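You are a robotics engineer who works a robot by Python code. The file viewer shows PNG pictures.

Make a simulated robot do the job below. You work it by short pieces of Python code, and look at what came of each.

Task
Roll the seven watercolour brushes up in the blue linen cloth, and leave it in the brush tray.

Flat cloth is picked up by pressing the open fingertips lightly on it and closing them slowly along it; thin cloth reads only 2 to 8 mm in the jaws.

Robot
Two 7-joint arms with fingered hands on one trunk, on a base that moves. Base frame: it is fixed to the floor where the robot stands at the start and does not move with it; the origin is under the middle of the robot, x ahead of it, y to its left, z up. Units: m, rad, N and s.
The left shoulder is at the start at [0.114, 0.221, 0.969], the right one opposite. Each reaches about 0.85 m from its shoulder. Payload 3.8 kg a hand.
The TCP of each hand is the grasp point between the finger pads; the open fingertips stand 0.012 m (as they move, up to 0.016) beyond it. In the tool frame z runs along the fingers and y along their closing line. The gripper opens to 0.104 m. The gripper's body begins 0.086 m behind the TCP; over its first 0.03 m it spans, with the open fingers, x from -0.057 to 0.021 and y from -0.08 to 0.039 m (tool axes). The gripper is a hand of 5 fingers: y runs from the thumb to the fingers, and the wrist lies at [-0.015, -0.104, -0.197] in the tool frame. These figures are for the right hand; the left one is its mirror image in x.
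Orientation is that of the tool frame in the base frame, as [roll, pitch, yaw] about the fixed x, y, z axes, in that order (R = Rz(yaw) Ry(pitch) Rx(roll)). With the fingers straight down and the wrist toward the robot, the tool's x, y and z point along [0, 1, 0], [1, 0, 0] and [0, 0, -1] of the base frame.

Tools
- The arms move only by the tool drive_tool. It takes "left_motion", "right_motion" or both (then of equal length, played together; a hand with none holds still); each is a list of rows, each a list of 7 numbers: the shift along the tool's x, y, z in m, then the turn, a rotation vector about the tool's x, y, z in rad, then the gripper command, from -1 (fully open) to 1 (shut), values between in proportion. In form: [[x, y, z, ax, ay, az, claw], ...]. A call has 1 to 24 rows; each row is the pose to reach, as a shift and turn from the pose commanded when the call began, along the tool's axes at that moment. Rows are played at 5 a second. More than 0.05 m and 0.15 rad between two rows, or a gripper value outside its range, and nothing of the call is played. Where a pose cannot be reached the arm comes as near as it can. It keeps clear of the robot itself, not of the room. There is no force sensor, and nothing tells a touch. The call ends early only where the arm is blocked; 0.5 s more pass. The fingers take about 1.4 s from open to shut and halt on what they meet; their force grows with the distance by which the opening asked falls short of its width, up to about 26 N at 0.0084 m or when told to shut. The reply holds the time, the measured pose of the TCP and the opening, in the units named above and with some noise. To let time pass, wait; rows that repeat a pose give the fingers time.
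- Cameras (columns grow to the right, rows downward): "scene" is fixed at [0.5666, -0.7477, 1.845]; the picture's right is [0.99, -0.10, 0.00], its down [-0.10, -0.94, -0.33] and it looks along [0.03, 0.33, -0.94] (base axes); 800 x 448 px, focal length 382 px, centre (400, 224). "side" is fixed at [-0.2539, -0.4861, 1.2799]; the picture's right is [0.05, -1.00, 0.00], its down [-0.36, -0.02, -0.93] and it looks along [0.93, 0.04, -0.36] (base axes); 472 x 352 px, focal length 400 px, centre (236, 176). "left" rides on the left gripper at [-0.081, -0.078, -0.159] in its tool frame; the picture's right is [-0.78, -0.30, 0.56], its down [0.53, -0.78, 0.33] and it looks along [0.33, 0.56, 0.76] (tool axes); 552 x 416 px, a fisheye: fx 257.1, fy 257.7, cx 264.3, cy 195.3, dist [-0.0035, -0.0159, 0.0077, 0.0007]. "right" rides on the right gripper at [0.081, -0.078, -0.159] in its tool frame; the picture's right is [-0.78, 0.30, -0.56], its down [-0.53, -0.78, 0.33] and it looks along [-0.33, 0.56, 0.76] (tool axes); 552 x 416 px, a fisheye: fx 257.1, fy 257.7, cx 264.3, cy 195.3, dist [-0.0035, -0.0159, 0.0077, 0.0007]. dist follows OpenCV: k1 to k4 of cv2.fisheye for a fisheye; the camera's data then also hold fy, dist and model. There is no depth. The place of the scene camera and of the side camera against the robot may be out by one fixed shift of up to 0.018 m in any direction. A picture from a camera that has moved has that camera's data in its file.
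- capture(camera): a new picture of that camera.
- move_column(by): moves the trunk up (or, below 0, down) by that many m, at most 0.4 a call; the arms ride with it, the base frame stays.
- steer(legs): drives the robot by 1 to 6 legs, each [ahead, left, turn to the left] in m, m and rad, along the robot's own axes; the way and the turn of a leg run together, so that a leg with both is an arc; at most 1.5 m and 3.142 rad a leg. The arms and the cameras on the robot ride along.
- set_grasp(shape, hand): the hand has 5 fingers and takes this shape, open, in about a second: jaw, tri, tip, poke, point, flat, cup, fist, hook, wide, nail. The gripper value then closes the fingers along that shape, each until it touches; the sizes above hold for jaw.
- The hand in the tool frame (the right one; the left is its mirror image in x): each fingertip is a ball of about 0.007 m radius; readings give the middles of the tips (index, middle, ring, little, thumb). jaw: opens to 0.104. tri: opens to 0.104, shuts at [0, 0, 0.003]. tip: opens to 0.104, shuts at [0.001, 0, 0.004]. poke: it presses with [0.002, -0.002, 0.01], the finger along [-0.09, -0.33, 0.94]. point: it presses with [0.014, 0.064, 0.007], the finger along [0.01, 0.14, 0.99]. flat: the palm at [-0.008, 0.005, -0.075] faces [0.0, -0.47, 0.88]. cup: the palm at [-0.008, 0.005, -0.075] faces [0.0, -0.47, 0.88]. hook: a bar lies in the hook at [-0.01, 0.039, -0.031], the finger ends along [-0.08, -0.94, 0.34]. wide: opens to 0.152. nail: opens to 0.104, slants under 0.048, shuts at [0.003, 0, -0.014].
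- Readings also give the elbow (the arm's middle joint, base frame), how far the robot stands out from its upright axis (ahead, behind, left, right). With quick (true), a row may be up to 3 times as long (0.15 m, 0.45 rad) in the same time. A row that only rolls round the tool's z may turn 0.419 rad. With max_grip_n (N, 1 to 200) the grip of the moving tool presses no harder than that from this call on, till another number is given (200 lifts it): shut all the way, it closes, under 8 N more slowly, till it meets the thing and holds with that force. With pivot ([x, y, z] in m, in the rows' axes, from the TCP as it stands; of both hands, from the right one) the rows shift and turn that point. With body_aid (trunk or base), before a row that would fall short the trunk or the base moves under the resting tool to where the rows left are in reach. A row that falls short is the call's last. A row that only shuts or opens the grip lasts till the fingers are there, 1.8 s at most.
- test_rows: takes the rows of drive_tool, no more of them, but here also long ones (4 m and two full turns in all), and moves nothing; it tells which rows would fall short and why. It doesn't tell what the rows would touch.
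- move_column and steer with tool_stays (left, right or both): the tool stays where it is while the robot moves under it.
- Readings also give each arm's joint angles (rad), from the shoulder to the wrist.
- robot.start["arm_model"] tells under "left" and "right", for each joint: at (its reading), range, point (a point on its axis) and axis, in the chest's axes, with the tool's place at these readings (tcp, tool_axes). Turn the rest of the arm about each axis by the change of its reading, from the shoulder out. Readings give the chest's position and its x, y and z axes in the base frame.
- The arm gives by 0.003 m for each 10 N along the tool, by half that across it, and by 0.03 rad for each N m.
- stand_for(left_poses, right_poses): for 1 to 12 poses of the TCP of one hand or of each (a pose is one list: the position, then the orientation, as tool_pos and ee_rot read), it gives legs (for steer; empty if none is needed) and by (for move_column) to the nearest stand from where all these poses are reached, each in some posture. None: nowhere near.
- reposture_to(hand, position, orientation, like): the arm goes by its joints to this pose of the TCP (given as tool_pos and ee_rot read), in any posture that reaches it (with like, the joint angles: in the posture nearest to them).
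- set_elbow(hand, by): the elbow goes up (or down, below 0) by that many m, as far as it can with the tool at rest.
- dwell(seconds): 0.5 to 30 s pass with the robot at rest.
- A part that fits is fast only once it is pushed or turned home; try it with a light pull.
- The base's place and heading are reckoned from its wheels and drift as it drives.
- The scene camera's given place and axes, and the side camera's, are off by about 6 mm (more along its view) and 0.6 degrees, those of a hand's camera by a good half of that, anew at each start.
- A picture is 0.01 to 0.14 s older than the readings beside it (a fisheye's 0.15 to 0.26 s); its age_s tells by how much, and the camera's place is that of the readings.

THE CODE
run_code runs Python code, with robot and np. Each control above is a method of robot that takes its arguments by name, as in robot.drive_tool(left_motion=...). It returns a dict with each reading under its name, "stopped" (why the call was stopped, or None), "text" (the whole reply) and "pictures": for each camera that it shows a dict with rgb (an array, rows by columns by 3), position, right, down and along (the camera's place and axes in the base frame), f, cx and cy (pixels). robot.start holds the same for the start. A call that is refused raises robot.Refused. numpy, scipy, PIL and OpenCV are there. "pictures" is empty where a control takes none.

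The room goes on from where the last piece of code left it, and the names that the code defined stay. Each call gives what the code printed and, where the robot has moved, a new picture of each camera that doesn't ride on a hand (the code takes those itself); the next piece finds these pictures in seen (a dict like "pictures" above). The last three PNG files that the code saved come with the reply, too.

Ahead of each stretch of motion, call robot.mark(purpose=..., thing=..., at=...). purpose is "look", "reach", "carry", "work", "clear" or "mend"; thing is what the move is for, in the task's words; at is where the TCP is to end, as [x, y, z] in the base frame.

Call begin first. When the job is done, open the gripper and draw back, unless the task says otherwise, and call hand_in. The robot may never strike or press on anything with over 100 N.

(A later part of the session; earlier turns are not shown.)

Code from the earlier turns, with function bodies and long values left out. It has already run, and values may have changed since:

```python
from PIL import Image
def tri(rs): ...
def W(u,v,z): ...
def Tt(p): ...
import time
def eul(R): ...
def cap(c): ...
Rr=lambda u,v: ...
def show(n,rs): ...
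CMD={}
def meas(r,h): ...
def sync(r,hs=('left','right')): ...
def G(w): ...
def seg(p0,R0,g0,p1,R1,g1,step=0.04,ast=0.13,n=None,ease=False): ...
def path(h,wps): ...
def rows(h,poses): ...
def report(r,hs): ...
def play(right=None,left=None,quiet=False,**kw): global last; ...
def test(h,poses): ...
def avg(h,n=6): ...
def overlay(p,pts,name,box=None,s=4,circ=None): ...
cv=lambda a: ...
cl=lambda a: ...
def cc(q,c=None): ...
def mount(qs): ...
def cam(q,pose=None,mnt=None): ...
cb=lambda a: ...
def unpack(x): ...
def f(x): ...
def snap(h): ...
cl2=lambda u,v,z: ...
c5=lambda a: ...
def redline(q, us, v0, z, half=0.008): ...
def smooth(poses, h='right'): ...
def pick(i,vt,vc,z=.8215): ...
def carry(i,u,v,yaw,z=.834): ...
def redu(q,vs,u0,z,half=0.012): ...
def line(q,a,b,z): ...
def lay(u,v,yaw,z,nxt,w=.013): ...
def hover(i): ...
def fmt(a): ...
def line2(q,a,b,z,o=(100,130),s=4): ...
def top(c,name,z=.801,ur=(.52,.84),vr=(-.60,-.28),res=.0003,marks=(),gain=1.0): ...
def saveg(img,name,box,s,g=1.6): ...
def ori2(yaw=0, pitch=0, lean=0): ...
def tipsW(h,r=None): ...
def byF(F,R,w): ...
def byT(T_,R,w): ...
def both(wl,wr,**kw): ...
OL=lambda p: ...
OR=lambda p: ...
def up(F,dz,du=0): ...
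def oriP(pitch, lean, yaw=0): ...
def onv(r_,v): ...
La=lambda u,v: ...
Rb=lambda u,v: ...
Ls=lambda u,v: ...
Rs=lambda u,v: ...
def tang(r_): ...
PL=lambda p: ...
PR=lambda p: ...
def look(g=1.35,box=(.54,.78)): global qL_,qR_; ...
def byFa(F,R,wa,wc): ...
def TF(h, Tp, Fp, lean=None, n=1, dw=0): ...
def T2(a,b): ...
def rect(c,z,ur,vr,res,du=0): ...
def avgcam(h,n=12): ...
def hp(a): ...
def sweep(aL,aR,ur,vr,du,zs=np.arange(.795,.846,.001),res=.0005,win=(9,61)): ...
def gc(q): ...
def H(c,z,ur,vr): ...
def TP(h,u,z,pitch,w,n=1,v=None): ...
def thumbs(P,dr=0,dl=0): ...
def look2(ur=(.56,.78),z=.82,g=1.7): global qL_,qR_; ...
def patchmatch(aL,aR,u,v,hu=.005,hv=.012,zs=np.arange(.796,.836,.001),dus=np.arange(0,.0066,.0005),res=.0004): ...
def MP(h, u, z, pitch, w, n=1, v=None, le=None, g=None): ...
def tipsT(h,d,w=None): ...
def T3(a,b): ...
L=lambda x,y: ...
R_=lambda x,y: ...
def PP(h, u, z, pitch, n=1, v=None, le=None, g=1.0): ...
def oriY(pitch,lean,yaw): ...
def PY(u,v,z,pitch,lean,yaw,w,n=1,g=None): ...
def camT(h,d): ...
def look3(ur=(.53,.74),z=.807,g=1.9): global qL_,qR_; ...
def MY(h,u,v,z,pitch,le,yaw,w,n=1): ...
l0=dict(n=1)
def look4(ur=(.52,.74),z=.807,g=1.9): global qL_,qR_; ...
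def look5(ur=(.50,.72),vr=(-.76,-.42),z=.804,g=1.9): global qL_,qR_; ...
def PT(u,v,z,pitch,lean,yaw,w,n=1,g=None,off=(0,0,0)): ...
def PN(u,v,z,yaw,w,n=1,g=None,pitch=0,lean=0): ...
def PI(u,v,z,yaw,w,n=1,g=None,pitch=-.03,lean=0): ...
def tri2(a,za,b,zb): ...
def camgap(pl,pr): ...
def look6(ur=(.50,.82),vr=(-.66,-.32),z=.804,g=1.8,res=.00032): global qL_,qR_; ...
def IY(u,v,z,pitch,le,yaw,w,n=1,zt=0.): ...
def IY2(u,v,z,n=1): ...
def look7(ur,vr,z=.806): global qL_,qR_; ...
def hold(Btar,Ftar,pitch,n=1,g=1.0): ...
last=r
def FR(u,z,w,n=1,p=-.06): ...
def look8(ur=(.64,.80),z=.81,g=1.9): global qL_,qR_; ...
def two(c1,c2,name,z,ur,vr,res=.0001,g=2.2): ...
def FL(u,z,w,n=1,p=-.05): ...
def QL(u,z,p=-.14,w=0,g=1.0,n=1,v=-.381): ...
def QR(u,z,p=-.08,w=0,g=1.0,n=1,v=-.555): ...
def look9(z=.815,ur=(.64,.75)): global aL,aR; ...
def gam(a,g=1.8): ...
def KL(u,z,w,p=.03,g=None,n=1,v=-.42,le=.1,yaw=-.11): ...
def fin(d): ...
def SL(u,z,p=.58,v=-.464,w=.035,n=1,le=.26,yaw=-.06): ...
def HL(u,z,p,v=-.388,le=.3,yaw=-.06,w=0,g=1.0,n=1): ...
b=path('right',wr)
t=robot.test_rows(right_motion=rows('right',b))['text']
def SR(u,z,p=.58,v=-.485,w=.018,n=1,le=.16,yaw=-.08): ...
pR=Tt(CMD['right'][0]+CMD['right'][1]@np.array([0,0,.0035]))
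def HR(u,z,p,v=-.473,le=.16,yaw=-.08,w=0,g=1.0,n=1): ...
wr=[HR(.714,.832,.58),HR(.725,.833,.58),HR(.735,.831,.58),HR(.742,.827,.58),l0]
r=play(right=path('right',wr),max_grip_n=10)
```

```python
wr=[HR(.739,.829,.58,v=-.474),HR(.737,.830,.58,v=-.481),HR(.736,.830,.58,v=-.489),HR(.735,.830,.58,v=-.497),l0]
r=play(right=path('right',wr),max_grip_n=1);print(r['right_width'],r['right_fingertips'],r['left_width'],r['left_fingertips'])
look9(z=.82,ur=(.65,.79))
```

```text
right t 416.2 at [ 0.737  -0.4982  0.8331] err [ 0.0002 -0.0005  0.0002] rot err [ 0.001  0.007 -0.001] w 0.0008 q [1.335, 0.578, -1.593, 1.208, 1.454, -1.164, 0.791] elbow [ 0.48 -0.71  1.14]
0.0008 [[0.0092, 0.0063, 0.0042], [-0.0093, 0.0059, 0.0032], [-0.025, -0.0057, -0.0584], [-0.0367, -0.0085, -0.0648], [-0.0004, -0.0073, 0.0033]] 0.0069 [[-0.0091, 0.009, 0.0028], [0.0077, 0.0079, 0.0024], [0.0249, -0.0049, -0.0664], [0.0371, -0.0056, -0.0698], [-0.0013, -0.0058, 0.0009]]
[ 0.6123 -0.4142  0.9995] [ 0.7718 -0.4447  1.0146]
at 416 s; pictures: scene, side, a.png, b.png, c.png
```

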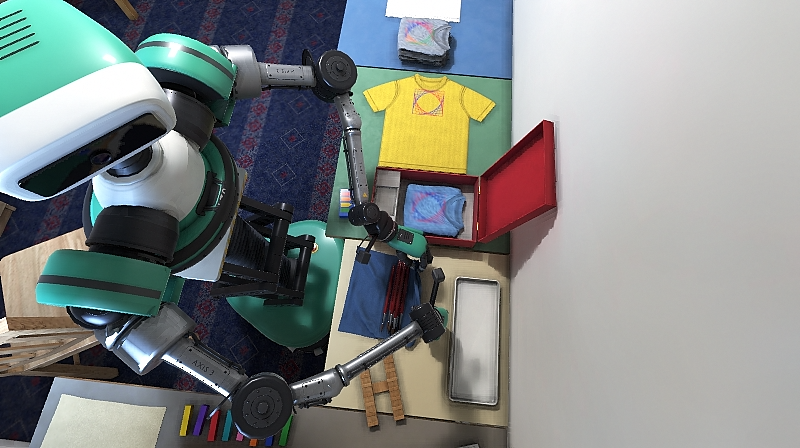

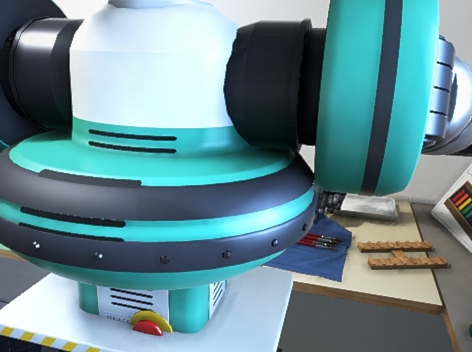

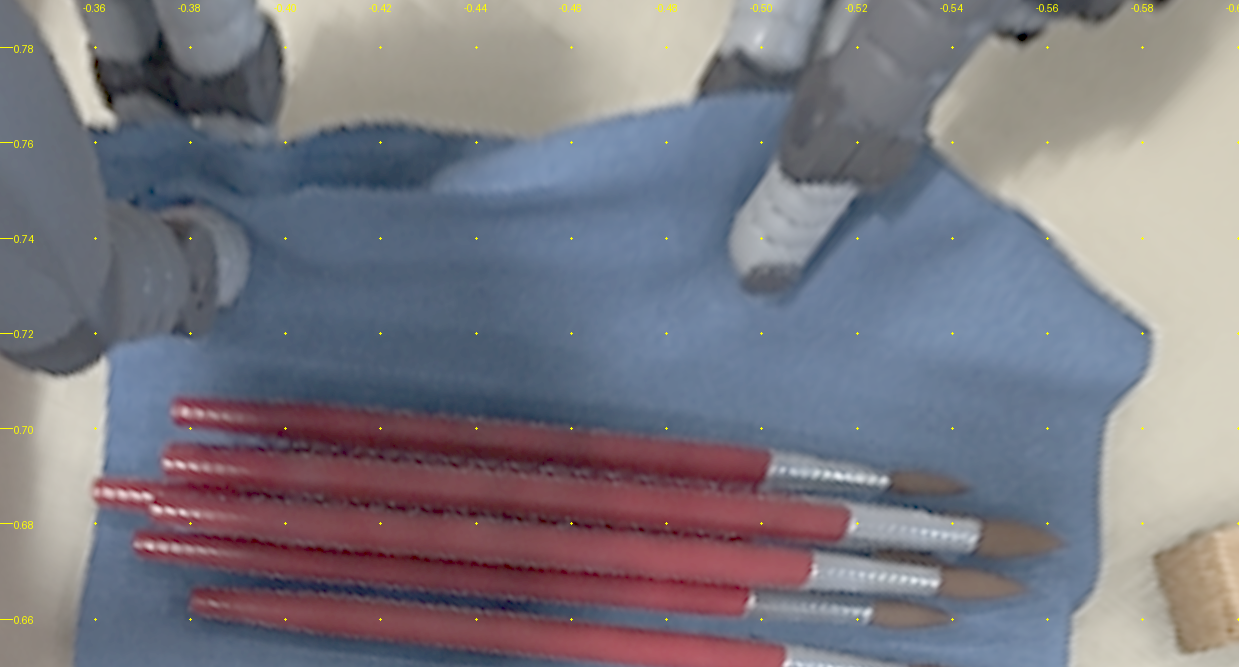

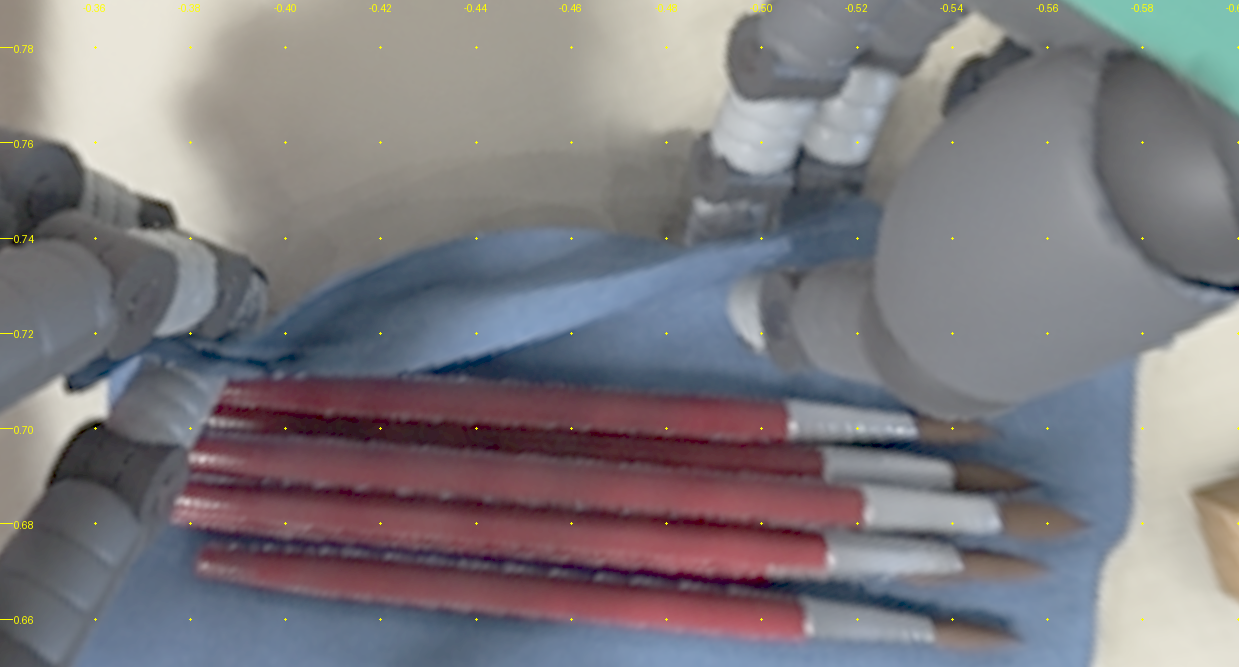

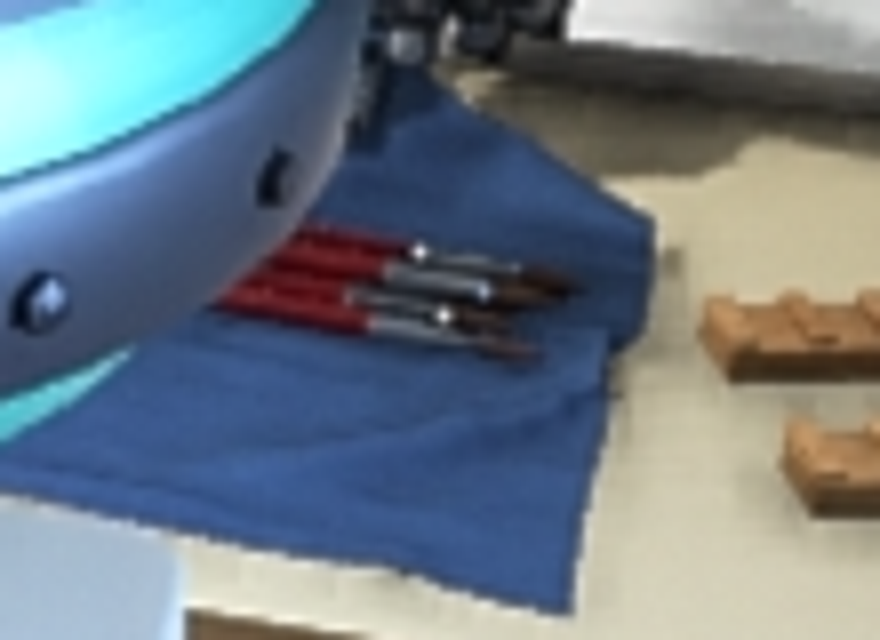

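```python
wr=[HR(.734,.8305,.58,v=-.505),HR(.733,.831,.58,v=-.513),HR(.7325,.831,.58,v=-.521),HR(.732,.831,.58,v=-.529),HR(.7315,.831,.58,v=-.536),l0]
r=play(right=path('right',wr),max_grip_n=1);print(r['right_width'],r['right_fingertips'],r['left_width'])
look9(z=.82,ur=(.65,.79))
```

```text
right t 417.6 at [ 0.7315 -0.5373  0.8343] err [-0.0019 -0.0006  0.0004] rot err [-0.001  0.006 -0.002] w 0.0015 q [1.342, 0.667, -1.607, 1.241, 1.484, -1.148, 0.731] elbow [ 0.47 -0.73  1.15]
0.0015 [[0.0092, 0.0063, 0.0042], [-0.0093, 0.0059, 0.0032], [-0.0249, -0.0063, -0.0566], [-0.0354, -0.0087, -0.0632], [0.0, -0.0082, 0.003]] 0.0069
[ 0.6123 -0.4142  0.9995] [ 0.7683 -0.4837  1.0156]
at 418 s; pictures: scene, side, a.png, b.png, c.png
```

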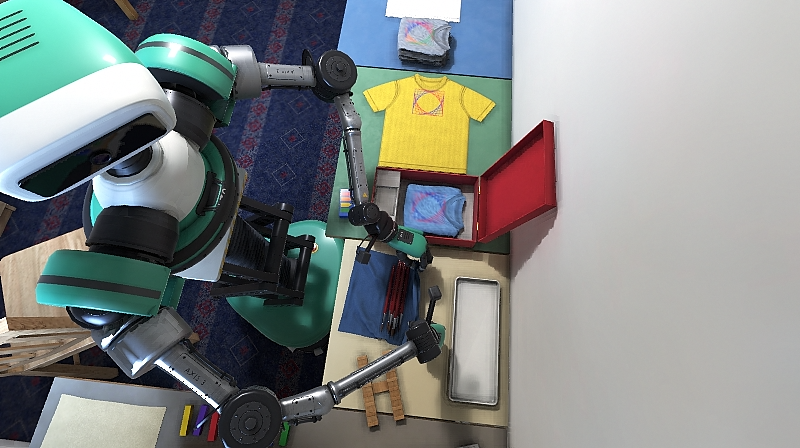

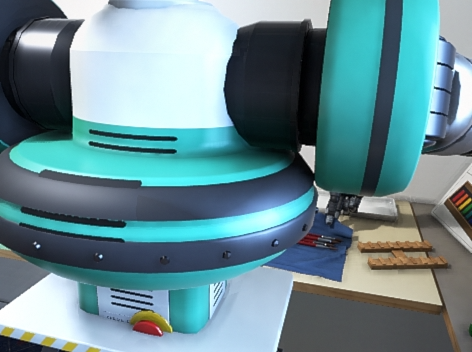

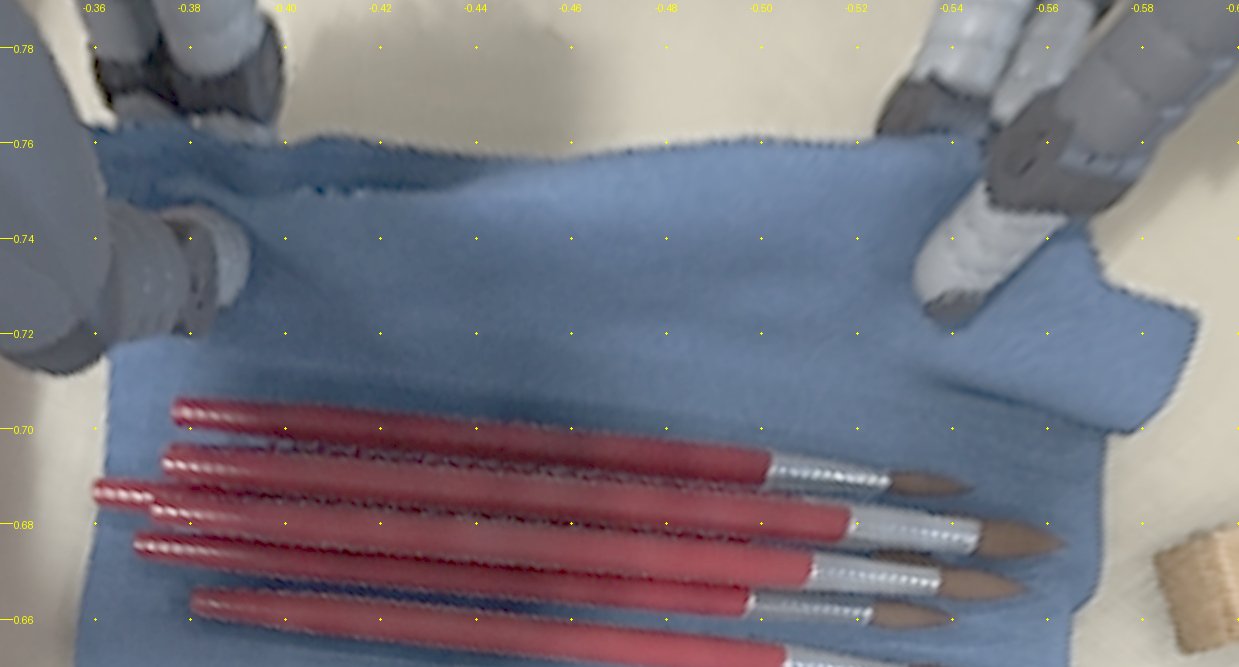

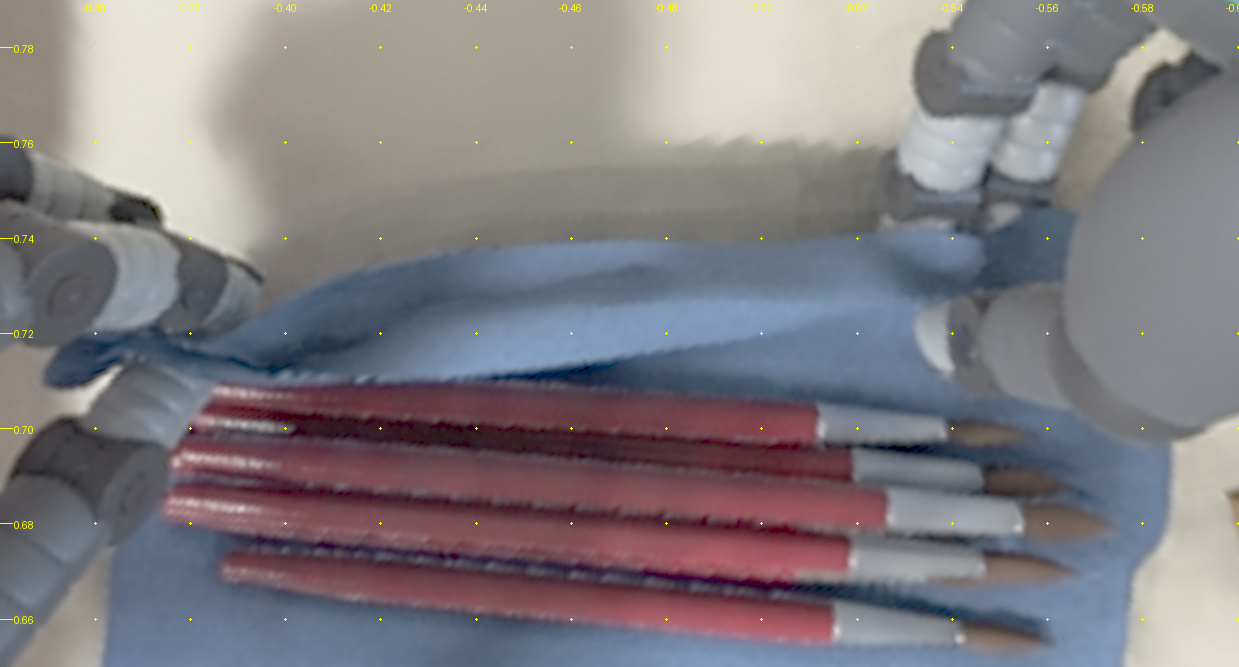

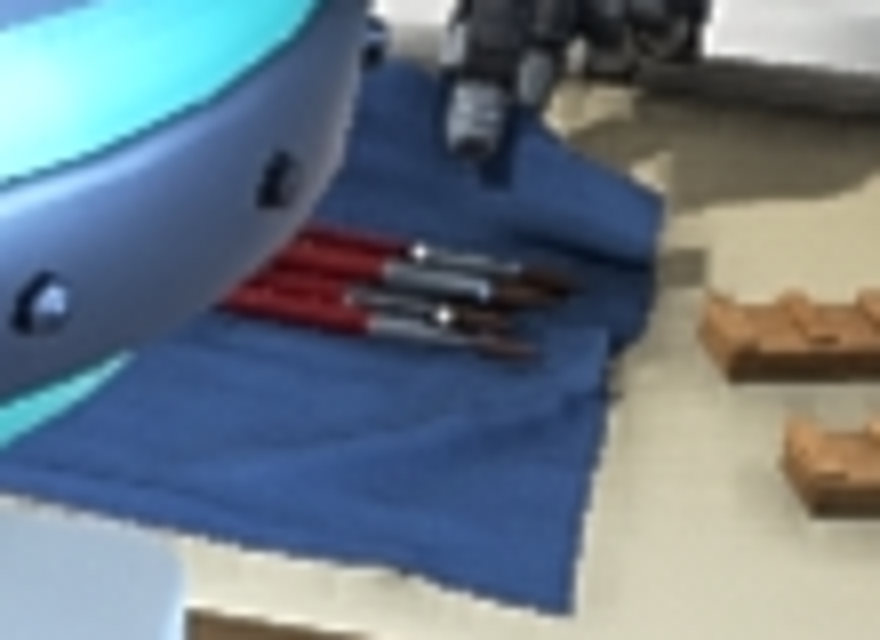

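```python
wr=[HR(.731,.831,.58,v=-.544),HR(.7305,.831,.58,v=-.551),HR(.730,.831,.58,v=-.557),l0]
r=play(right=path('right',wr),max_grip_n=1);print(r['right_width'],r['right_fingertips'],r['left_width'])
look9(z=.82,ur=(.65,.79))
```

```text
right t 418.5 at [ 0.7308 -0.5565  0.8326] err [-0.0011  0.0012 -0.0013] rot err [ 0.001  0.007 -0.001] w 0.0015 q [1.335, 0.703, -1.595, 1.241, 1.491, -1.15, 0.691] elbow [ 0.46 -0.74  1.15]
0.0015 [[0.0092, 0.0063, 0.0042], [-0.0093, 0.0059, 0.0032], [-0.0249, -0.0063, -0.0566], [-0.0354, -0.0087, -0.0632], [0.0, -0.0082, 0.003]] 0.0069
[ 0.6123 -0.4142  0.9995] [ 0.7668 -0.5047  1.0156]
at 419 s; pictures: scene, side, a.png, b.png, c.png
```

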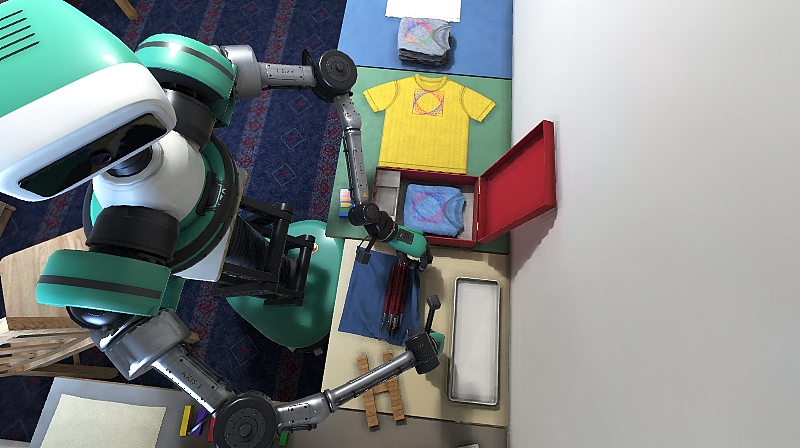

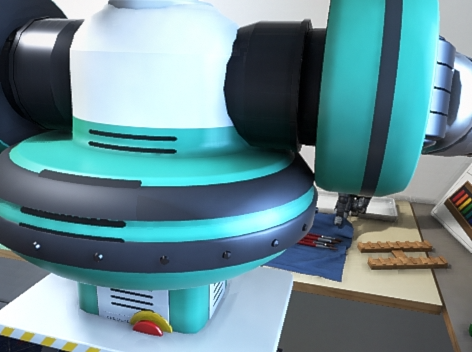

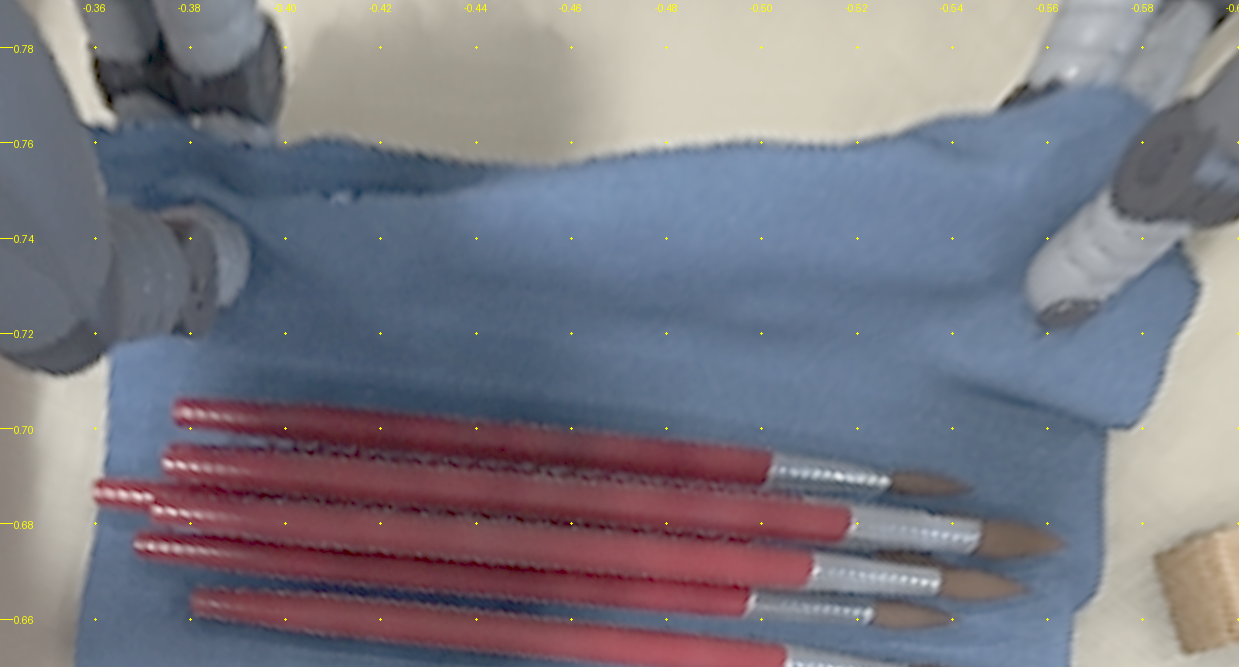

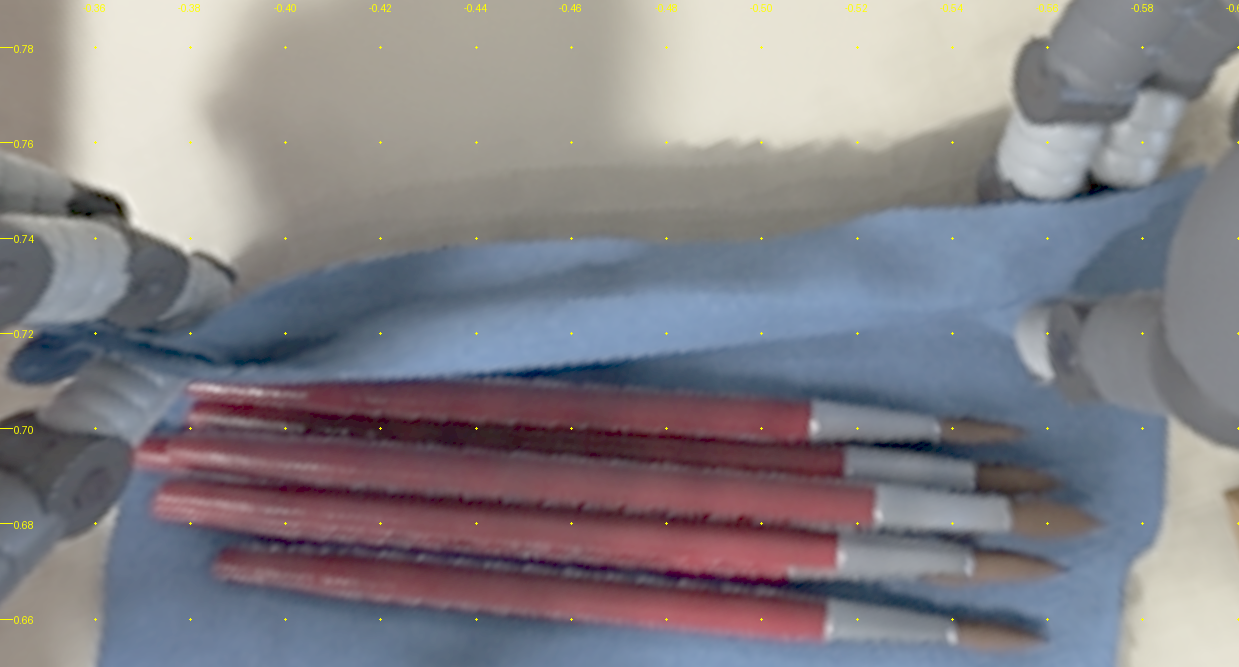

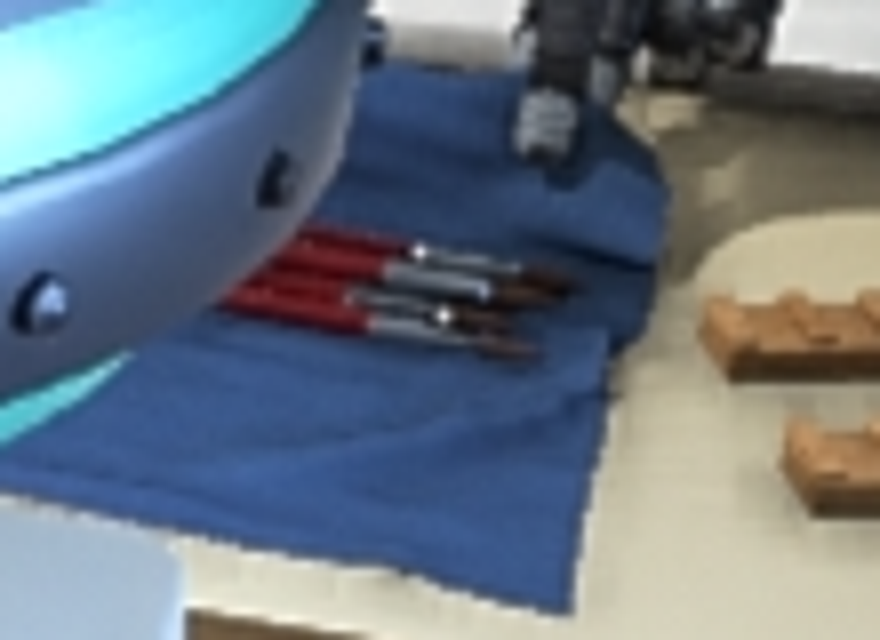

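```python
robot.mark(purpose='work',thing='fold the blue linen cloth over the brushes',at=W(.664,-.556,.833).tolist())
pr=[(.724,.837,.46,.18),(.716,.842,.33,.20),(.707,.845,.20,.22),(.697,.845,.07,.23),(.687,.844,-.06,.24),(.678,.840,-.19,.25),(.671,.836,-.32,.25),(.665,.832,-.44,.25)]
pl=[(.724,.841,-.2),(.720,.842,-.22),(.714,.843,-.25),(.707,.843,-.28),(.699,.842,-.32),(.692,.839,-.36),(.686,.8365,-.40),(.682,.834,-.44)]
wr=[HR(u,z,p,v=-.556,le=le,yaw=-.06) for u,z,p,le in pr]+[l0]
wl=[HL(u,z,p,le=.26) for u,z,p in pl]+[l0]
a,b=path('left',wl),path('right',wr);print(camgap(a,b));print(tipsT('left',wl[-2],0),tipsT('right',wr[-2],0))
t=robot.test_rows(left_motion=rows('left',a),right_motion=rows('right',b))['text'];print(t[:400])
if t.startswith('every') and min(camgap(a,b))>.056:
    r=both(wl,wr,max_grip_n=8)
    look9(z=.825,ur=(.62,.75))
```

```text
[0.155, 0.138, 0.125, 0.113, 0.104, 0.099, 0.095, 0.094, 0.094]
[[0.687, -0.397, 0.8386], [0.69, -0.3801, 0.8345], [0.6755, -0.3875, 0.8315]] [[0.6711, -0.5477, 0.8365], [0.6719, -0.5648, 0.8326], [0.6585, -0.5557, 0.8295]]
every row is in reach
left fingertips at the last pose, as now bent (base frame): [[0.592, -0.529, 0.841], [0.597, -0.513, 0.837], [0.569, -0.47, 0.887], [0.572, -0.458, 0.888], [0.582, -0.518, 0.835]]
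right fingertips at the last pose, as now bent (base frame): [[0.543, -0.674, 0.836], [0.539, -0.692, 0.833], [0.499, -0.712, 0.877], [0.492, -0.723, 0.879], [0.529, -0.68, 0.829]]
right t 420.9 at [ 0.662  -0.5561  0.832 ] err [-0.0015  0.0007 -0.0031] rot err [-0.003  0.005  0.004] w 0.0002 q [0.813, 1.22, -1.55, 2.086, -0.51, -0.75, 2.068] elbow [ 0.32 -0.84  1.13]
left t 420.9 at [ 0.6798 -0.3867  0.8387] err [-0.0008  0.0003  0.0016] rot err [-0.003 -0.004  0.001] w 0.0041 q [1.107, 0.546, -1.817, 1.883, -0.264, -1.134, 1.988] elbow [ 0.47 -0.01  1.08]
left tips [[0.6893, -0.3958, 0.839], [0.6898, -0.3795, 0.8351], [0.6766, -0.3883, 0.8334]] [[-0.0074, 0.0092, 0.0042], [0.0092, 0.0071, 0.0032], [-0.001, -0.0051, 0.002]]
right tips [[0.6688, -0.5488, 0.8363], [0.6696, -0.5653, 0.8325], [0.6589, -0.5556, 0.8304]] [[0.0078, 0.0049, 0.003], [-0.0092, 0.0049, 0.003], [0.0003, -0.0062, 0.0024]]
[ 0.5337 -0.4157  0.9617] [ 0.5255 -0.5082  0.9602]
at 421 s; pictures: scene, side, a.png, b.png, c.png
```

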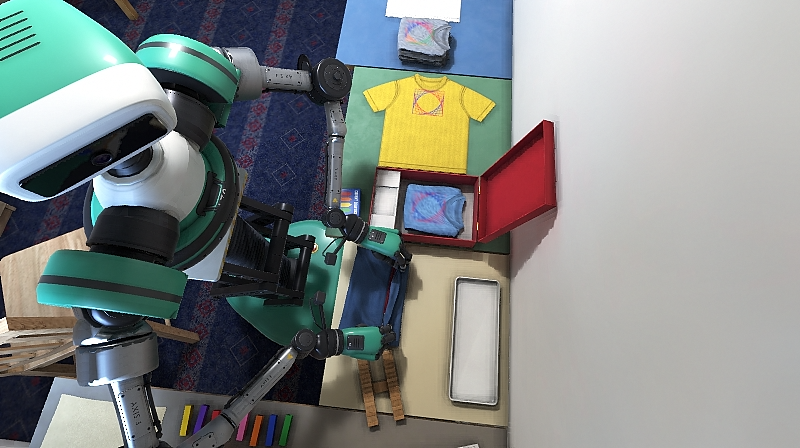

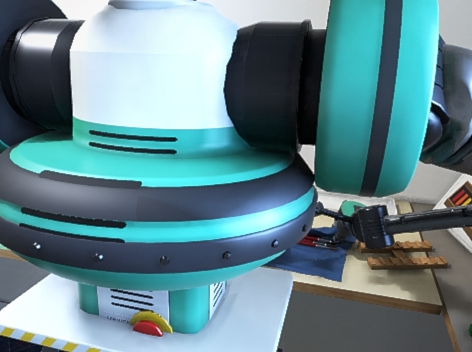

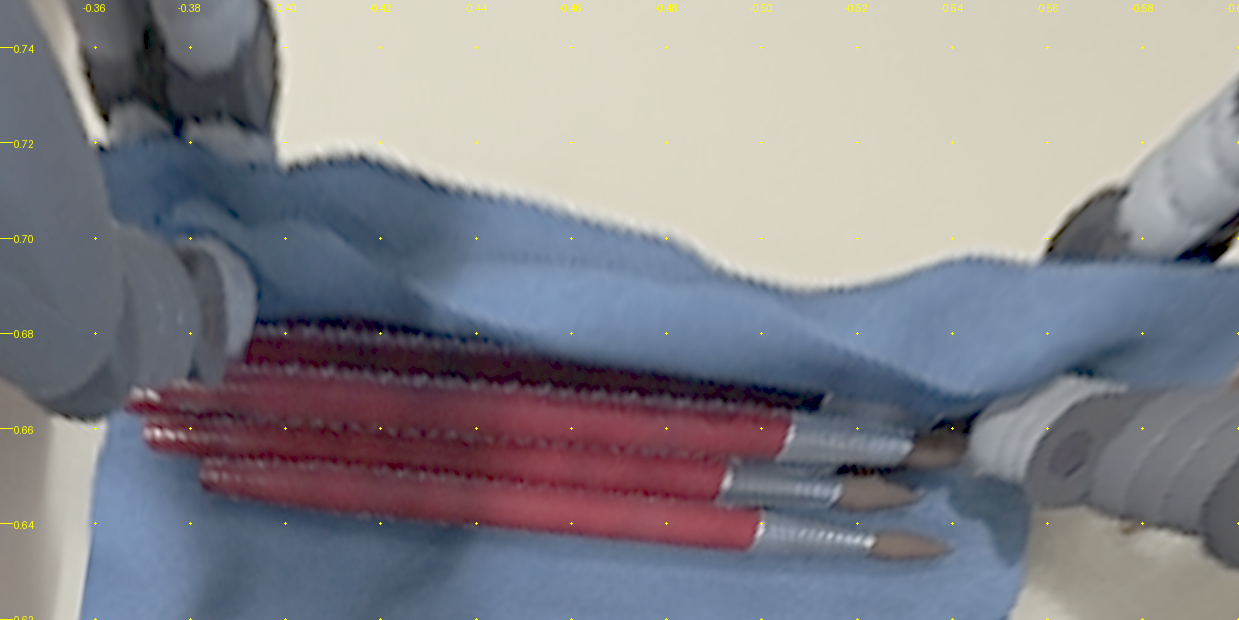

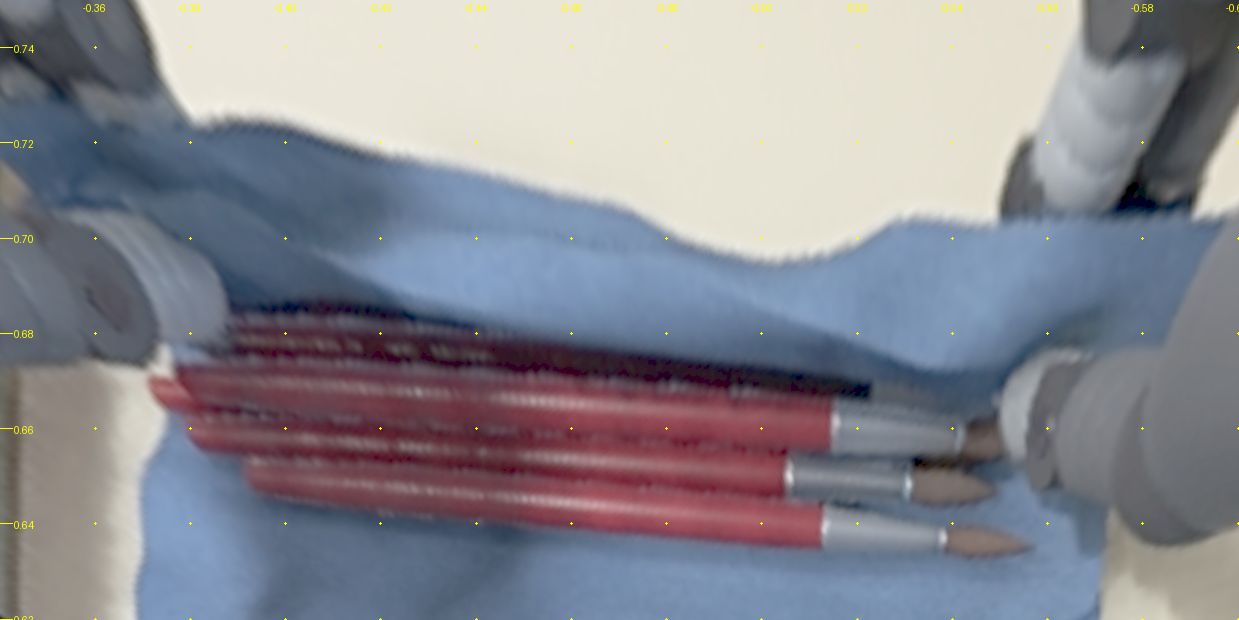

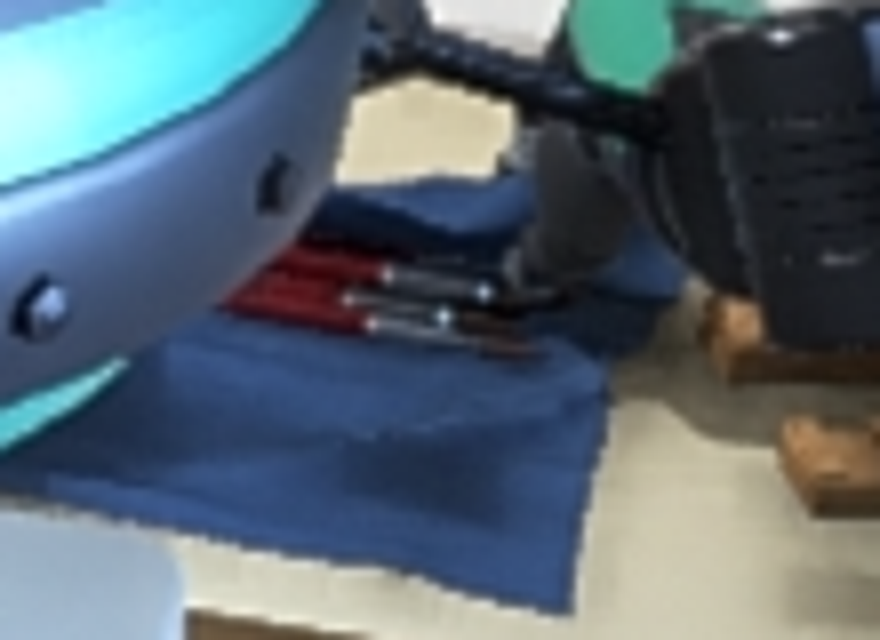

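```python
wr=[HR(.663,.831,-.57,v=-.556,le=.24,yaw=-.06),HR(.661,.831,-.70,v=-.556,le=.22,yaw=-.06),l0]
wl=[HL(.681,.834,-.57,le=.22),HL(.679,.834,-.70,le=.19),l0]
a,b=path('left',wl),path('right',wr);print(camgap(a,b))
for h,d in (('left',wl[1]),('right',wr[1])):
    s=1 if h=='left' else -1
    print(h,'wrist',Tt(d['p']+d['R']@np.array([s*.015,-.104,-.197])).round(3),'cam',camT(h,d).round(3),'little',Tt(d['p']+d['R']@np.array([s*.058,-.03,-.1])).round(3))
t=robot.test_rows(left_motion=rows('left',a),right_motion=rows('right',b))['text'];print(t[:400])
print(last['left_elbow'],Tt(np.array(last['left_elbow'])))
```

```text
[0.086, 0.077, 0.077]
left wrist [ 0.478 -0.323  0.915] cam [ 0.504 -0.426  0.918] little [ 0.602 -0.307  0.884]
right wrist [ 0.454 -0.602  0.911] cam [ 0.491 -0.502  0.916] little [ 0.577 -0.63   0.879]
every row is in reach
left fingertips at the last pose, as now bent (base frame): [[0.589, -0.528, 0.841], [0.593, -0.511, 0.838], [0.551, -0.47, 0.88], [0.554, -0.458, 0.881], [0.58, -0.518, 0.832]]
right fingertips at the last pose, as now bent (base frame): [[0.536, -0.674, 0.836], [0.534, -0.69, 0.833], [0.48, -0.707, 0.875], [0.474, -0.719, 0.876], [0.526, -0.679, 0.828]]
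[0.4581, -0.1026, 1.0778] [ 0.4694 -0.0063  1.0778]
at 421 s; pictures: scene, side
```

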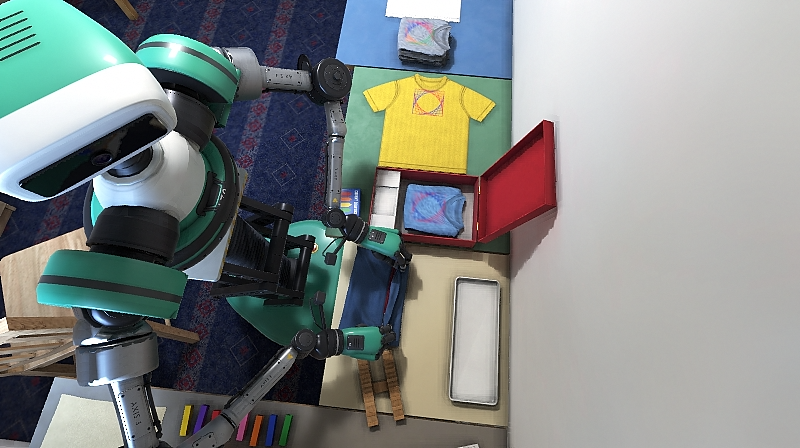

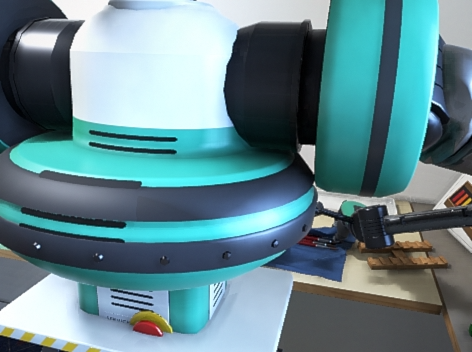

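```python
wr=[HR(.663,.832,-.57,v=-.556,le=.24,yaw=-.06),HR(.661,.832,-.70,v=-.556,le=.23,yaw=-.06),l0]
wl=[HL(.681,.834,-.57,le=.21),HL(.679,.834,-.70,le=.15),l0]
a,b=path('left',wl),path('right',wr);print(camgap(a,b))
r=both(wl,wr,max_grip_n=8)
time.sleep(.4);aL,aR=avgcam('left',6),avgcam('right',6);qL_=snap('left');qR_=snap('right')
Image.fromarray(gam(aL['rgb'],2.2)).crop((230,100,530,330)).resize((1200,920),Image.BICUBIC).save('a.png')
Image.fromarray(gam(aR['rgb'],2.2)).crop((20,100,320,330)).resize((1200,920),Image.BICUBIC).save('b.png')
cs=dict(cap('scene'));cs['rgb']=np.mean([cap('scene')['rgb'].astype(float) for _ in range(8)],0).astype(np.uint8)
top(cs,'c.png',z=.825,ur=(.60,.76),vr=(-.60,-.35),res=.00025,gain=2.);print(Tt(cs['position']))
```

```text
[0.084, 0.072, 0.072]
right t 421.9 at [ 0.6585 -0.5576  0.8336] err [-0.0003 -0.0009 -0.001 ] rot err [0.001 0.002 0.001] w 0.0002 q [0.668, 1.169, -1.553, 2.019, -0.983, -0.937, 2.304] elbow [ 0.31 -0.83  1.1 ]
left t 421.9 at [ 0.6765 -0.3862  0.8354] err [-0.0003  0.0011 -0.0012] rot err [-0.     0.001  0.   ] w 0.0041 q [1.031, 0.449, -1.899, 1.801, -0.567, -1.365, 2.033] elbow [ 0.47 -0.03  1.06]
left tips [[0.6853, -0.3958, 0.8402], [0.6857, -0.3792, 0.8377], [0.674, -0.3885, 0.832]] [[-0.0074, 0.0092, 0.0042], [0.0092, 0.0071, 0.0032], [-0.001, -0.0051, 0.002]]
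right tips [[0.6637, -0.5487, 0.8369], [0.6652, -0.5653, 0.8339], [0.6555, -0.5556, 0.8289]] [[0.0078, 0.0049, 0.003], [-0.0092, 0.0049, 0.003], [0.0003, -0.0062, 0.0024]]
[ 0.7082 -0.6154  1.845 ]
at 422 s; pictures: scene, side, a.png, b.png, c.png
```

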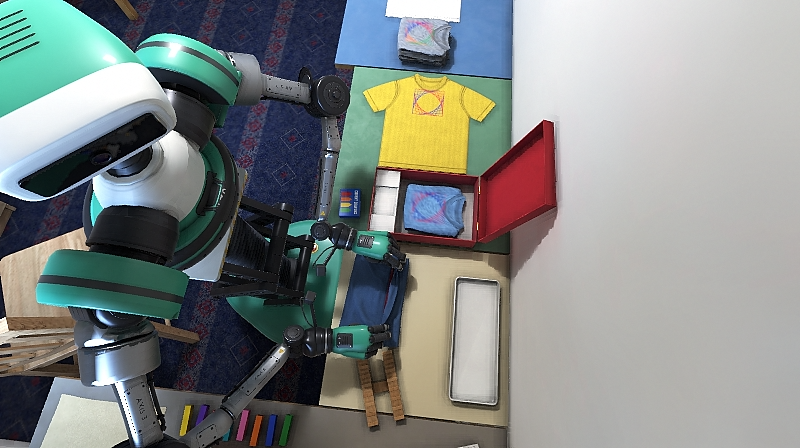

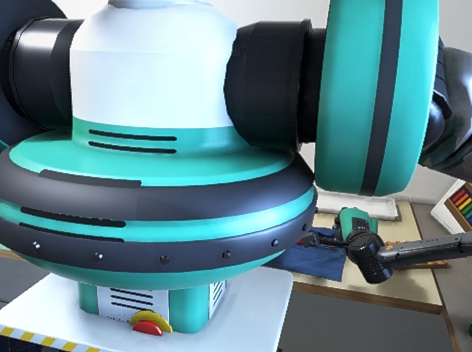

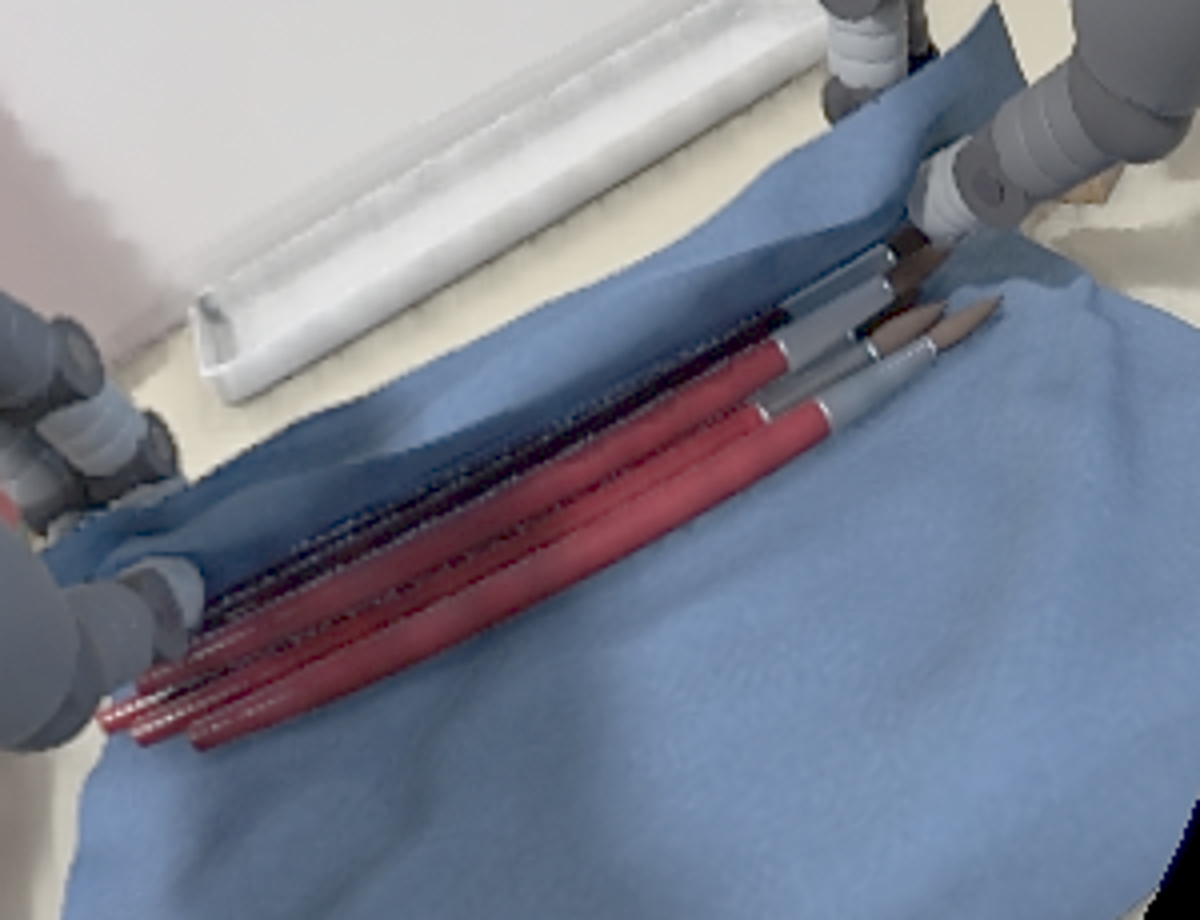

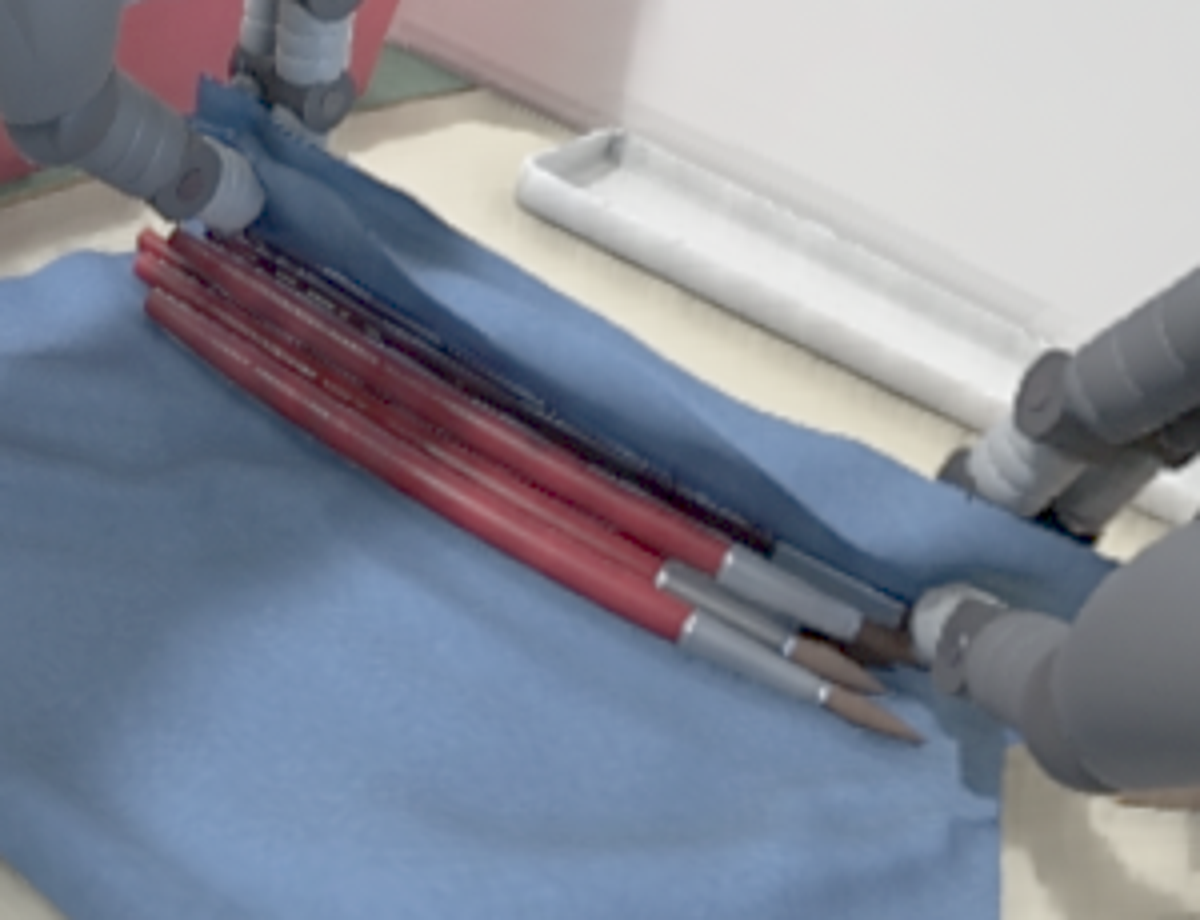

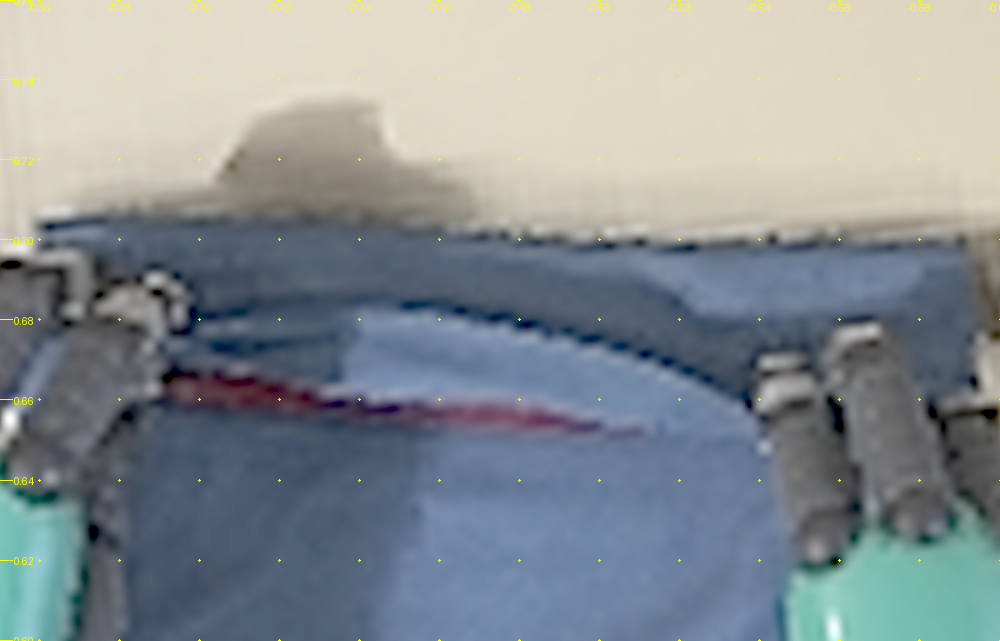

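```python
wr=[HR(.661,.833,-.70,v=-.558,le=.30,yaw=-.06),HR(.661,.834,-.70,v=-.5605,le=.37,yaw=-.06),l0]
wl=[HL(.679,.835,-.68,le=.17,v=-.3875),HL(.679,.836,-.66,le=.19,v=-.387),l0]
a,b=path('left',wl),path('right',wr);print(camgap(a,b))
r=both(wl,wr,max_grip_n=8)
def look10():
    global aL,aR,qL_,qR_,cs
    time.sleep(.4);aL,aR=avgcam('left',6),avgcam('right',6);qL_=snap('left');qR_=snap('right')
    Image.fromarray(gam(aL['rgb'],2.2)).crop((230,100,530,330)).resize((1200,920),Image.BICUBIC).save('a.png')
    Image.fromarray(gam(aR['rgb'],2.2)).crop((20,100,320,330)).resize((1200,920),Image.BICUBIC).save('b.png')
    cs=dict(cap('scene'));cs['rgb']=np.mean([cap('scene')['rgb'].astype(float) for _ in range(8)],0).astype(np.uint8)
    top(cs,'c.png',z=.825,ur=(.60,.76),vr=(-.60,-.35),res=.00025,gain=2.)
look10()
```

```text
[0.091, 0.11, 0.11]
right t 422.9 at [ 0.6591 -0.5627  0.8361] err [ 0.0003 -0.0011 -0.0004] rot err [0.004 0.004 0.003] w 0.0002 q [0.668, 1.215, -1.543, 1.97, -1.15, -0.806, 2.562] elbow [ 0.3  -0.83  1.12]
left t 422.9 at [ 0.6754 -0.384   0.8391] err [-0.0015  0.0022  0.0004] rot err [-0.005  0.003  0.003] w 0.0041 q [1.045, 0.483, -1.888, 1.836, -0.543, -1.312, 2.042] elbow [ 0.47 -0.02  1.06]
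left tips [[0.6854, -0.3948, 0.8422], [0.686, -0.3783, 0.8392], [0.6739, -0.3874, 0.8342]] [[-0.0074, 0.0092, 0.0042], [0.0092, 0.0071, 0.0032], [-0.001, -0.0051, 0.002]]
right tips [[0.6631, -0.5535, 0.8397], [0.6661, -0.5696, 0.835], [0.6555, -0.5603, 0.8309]] [[0.0078, 0.0049, 0.003], [-0.0092, 0.0049, 0.003], [0.0003, -0.0062, 0.0024]]
at 423 s; pictures: scene, side, a.png, b.png, c.png
```

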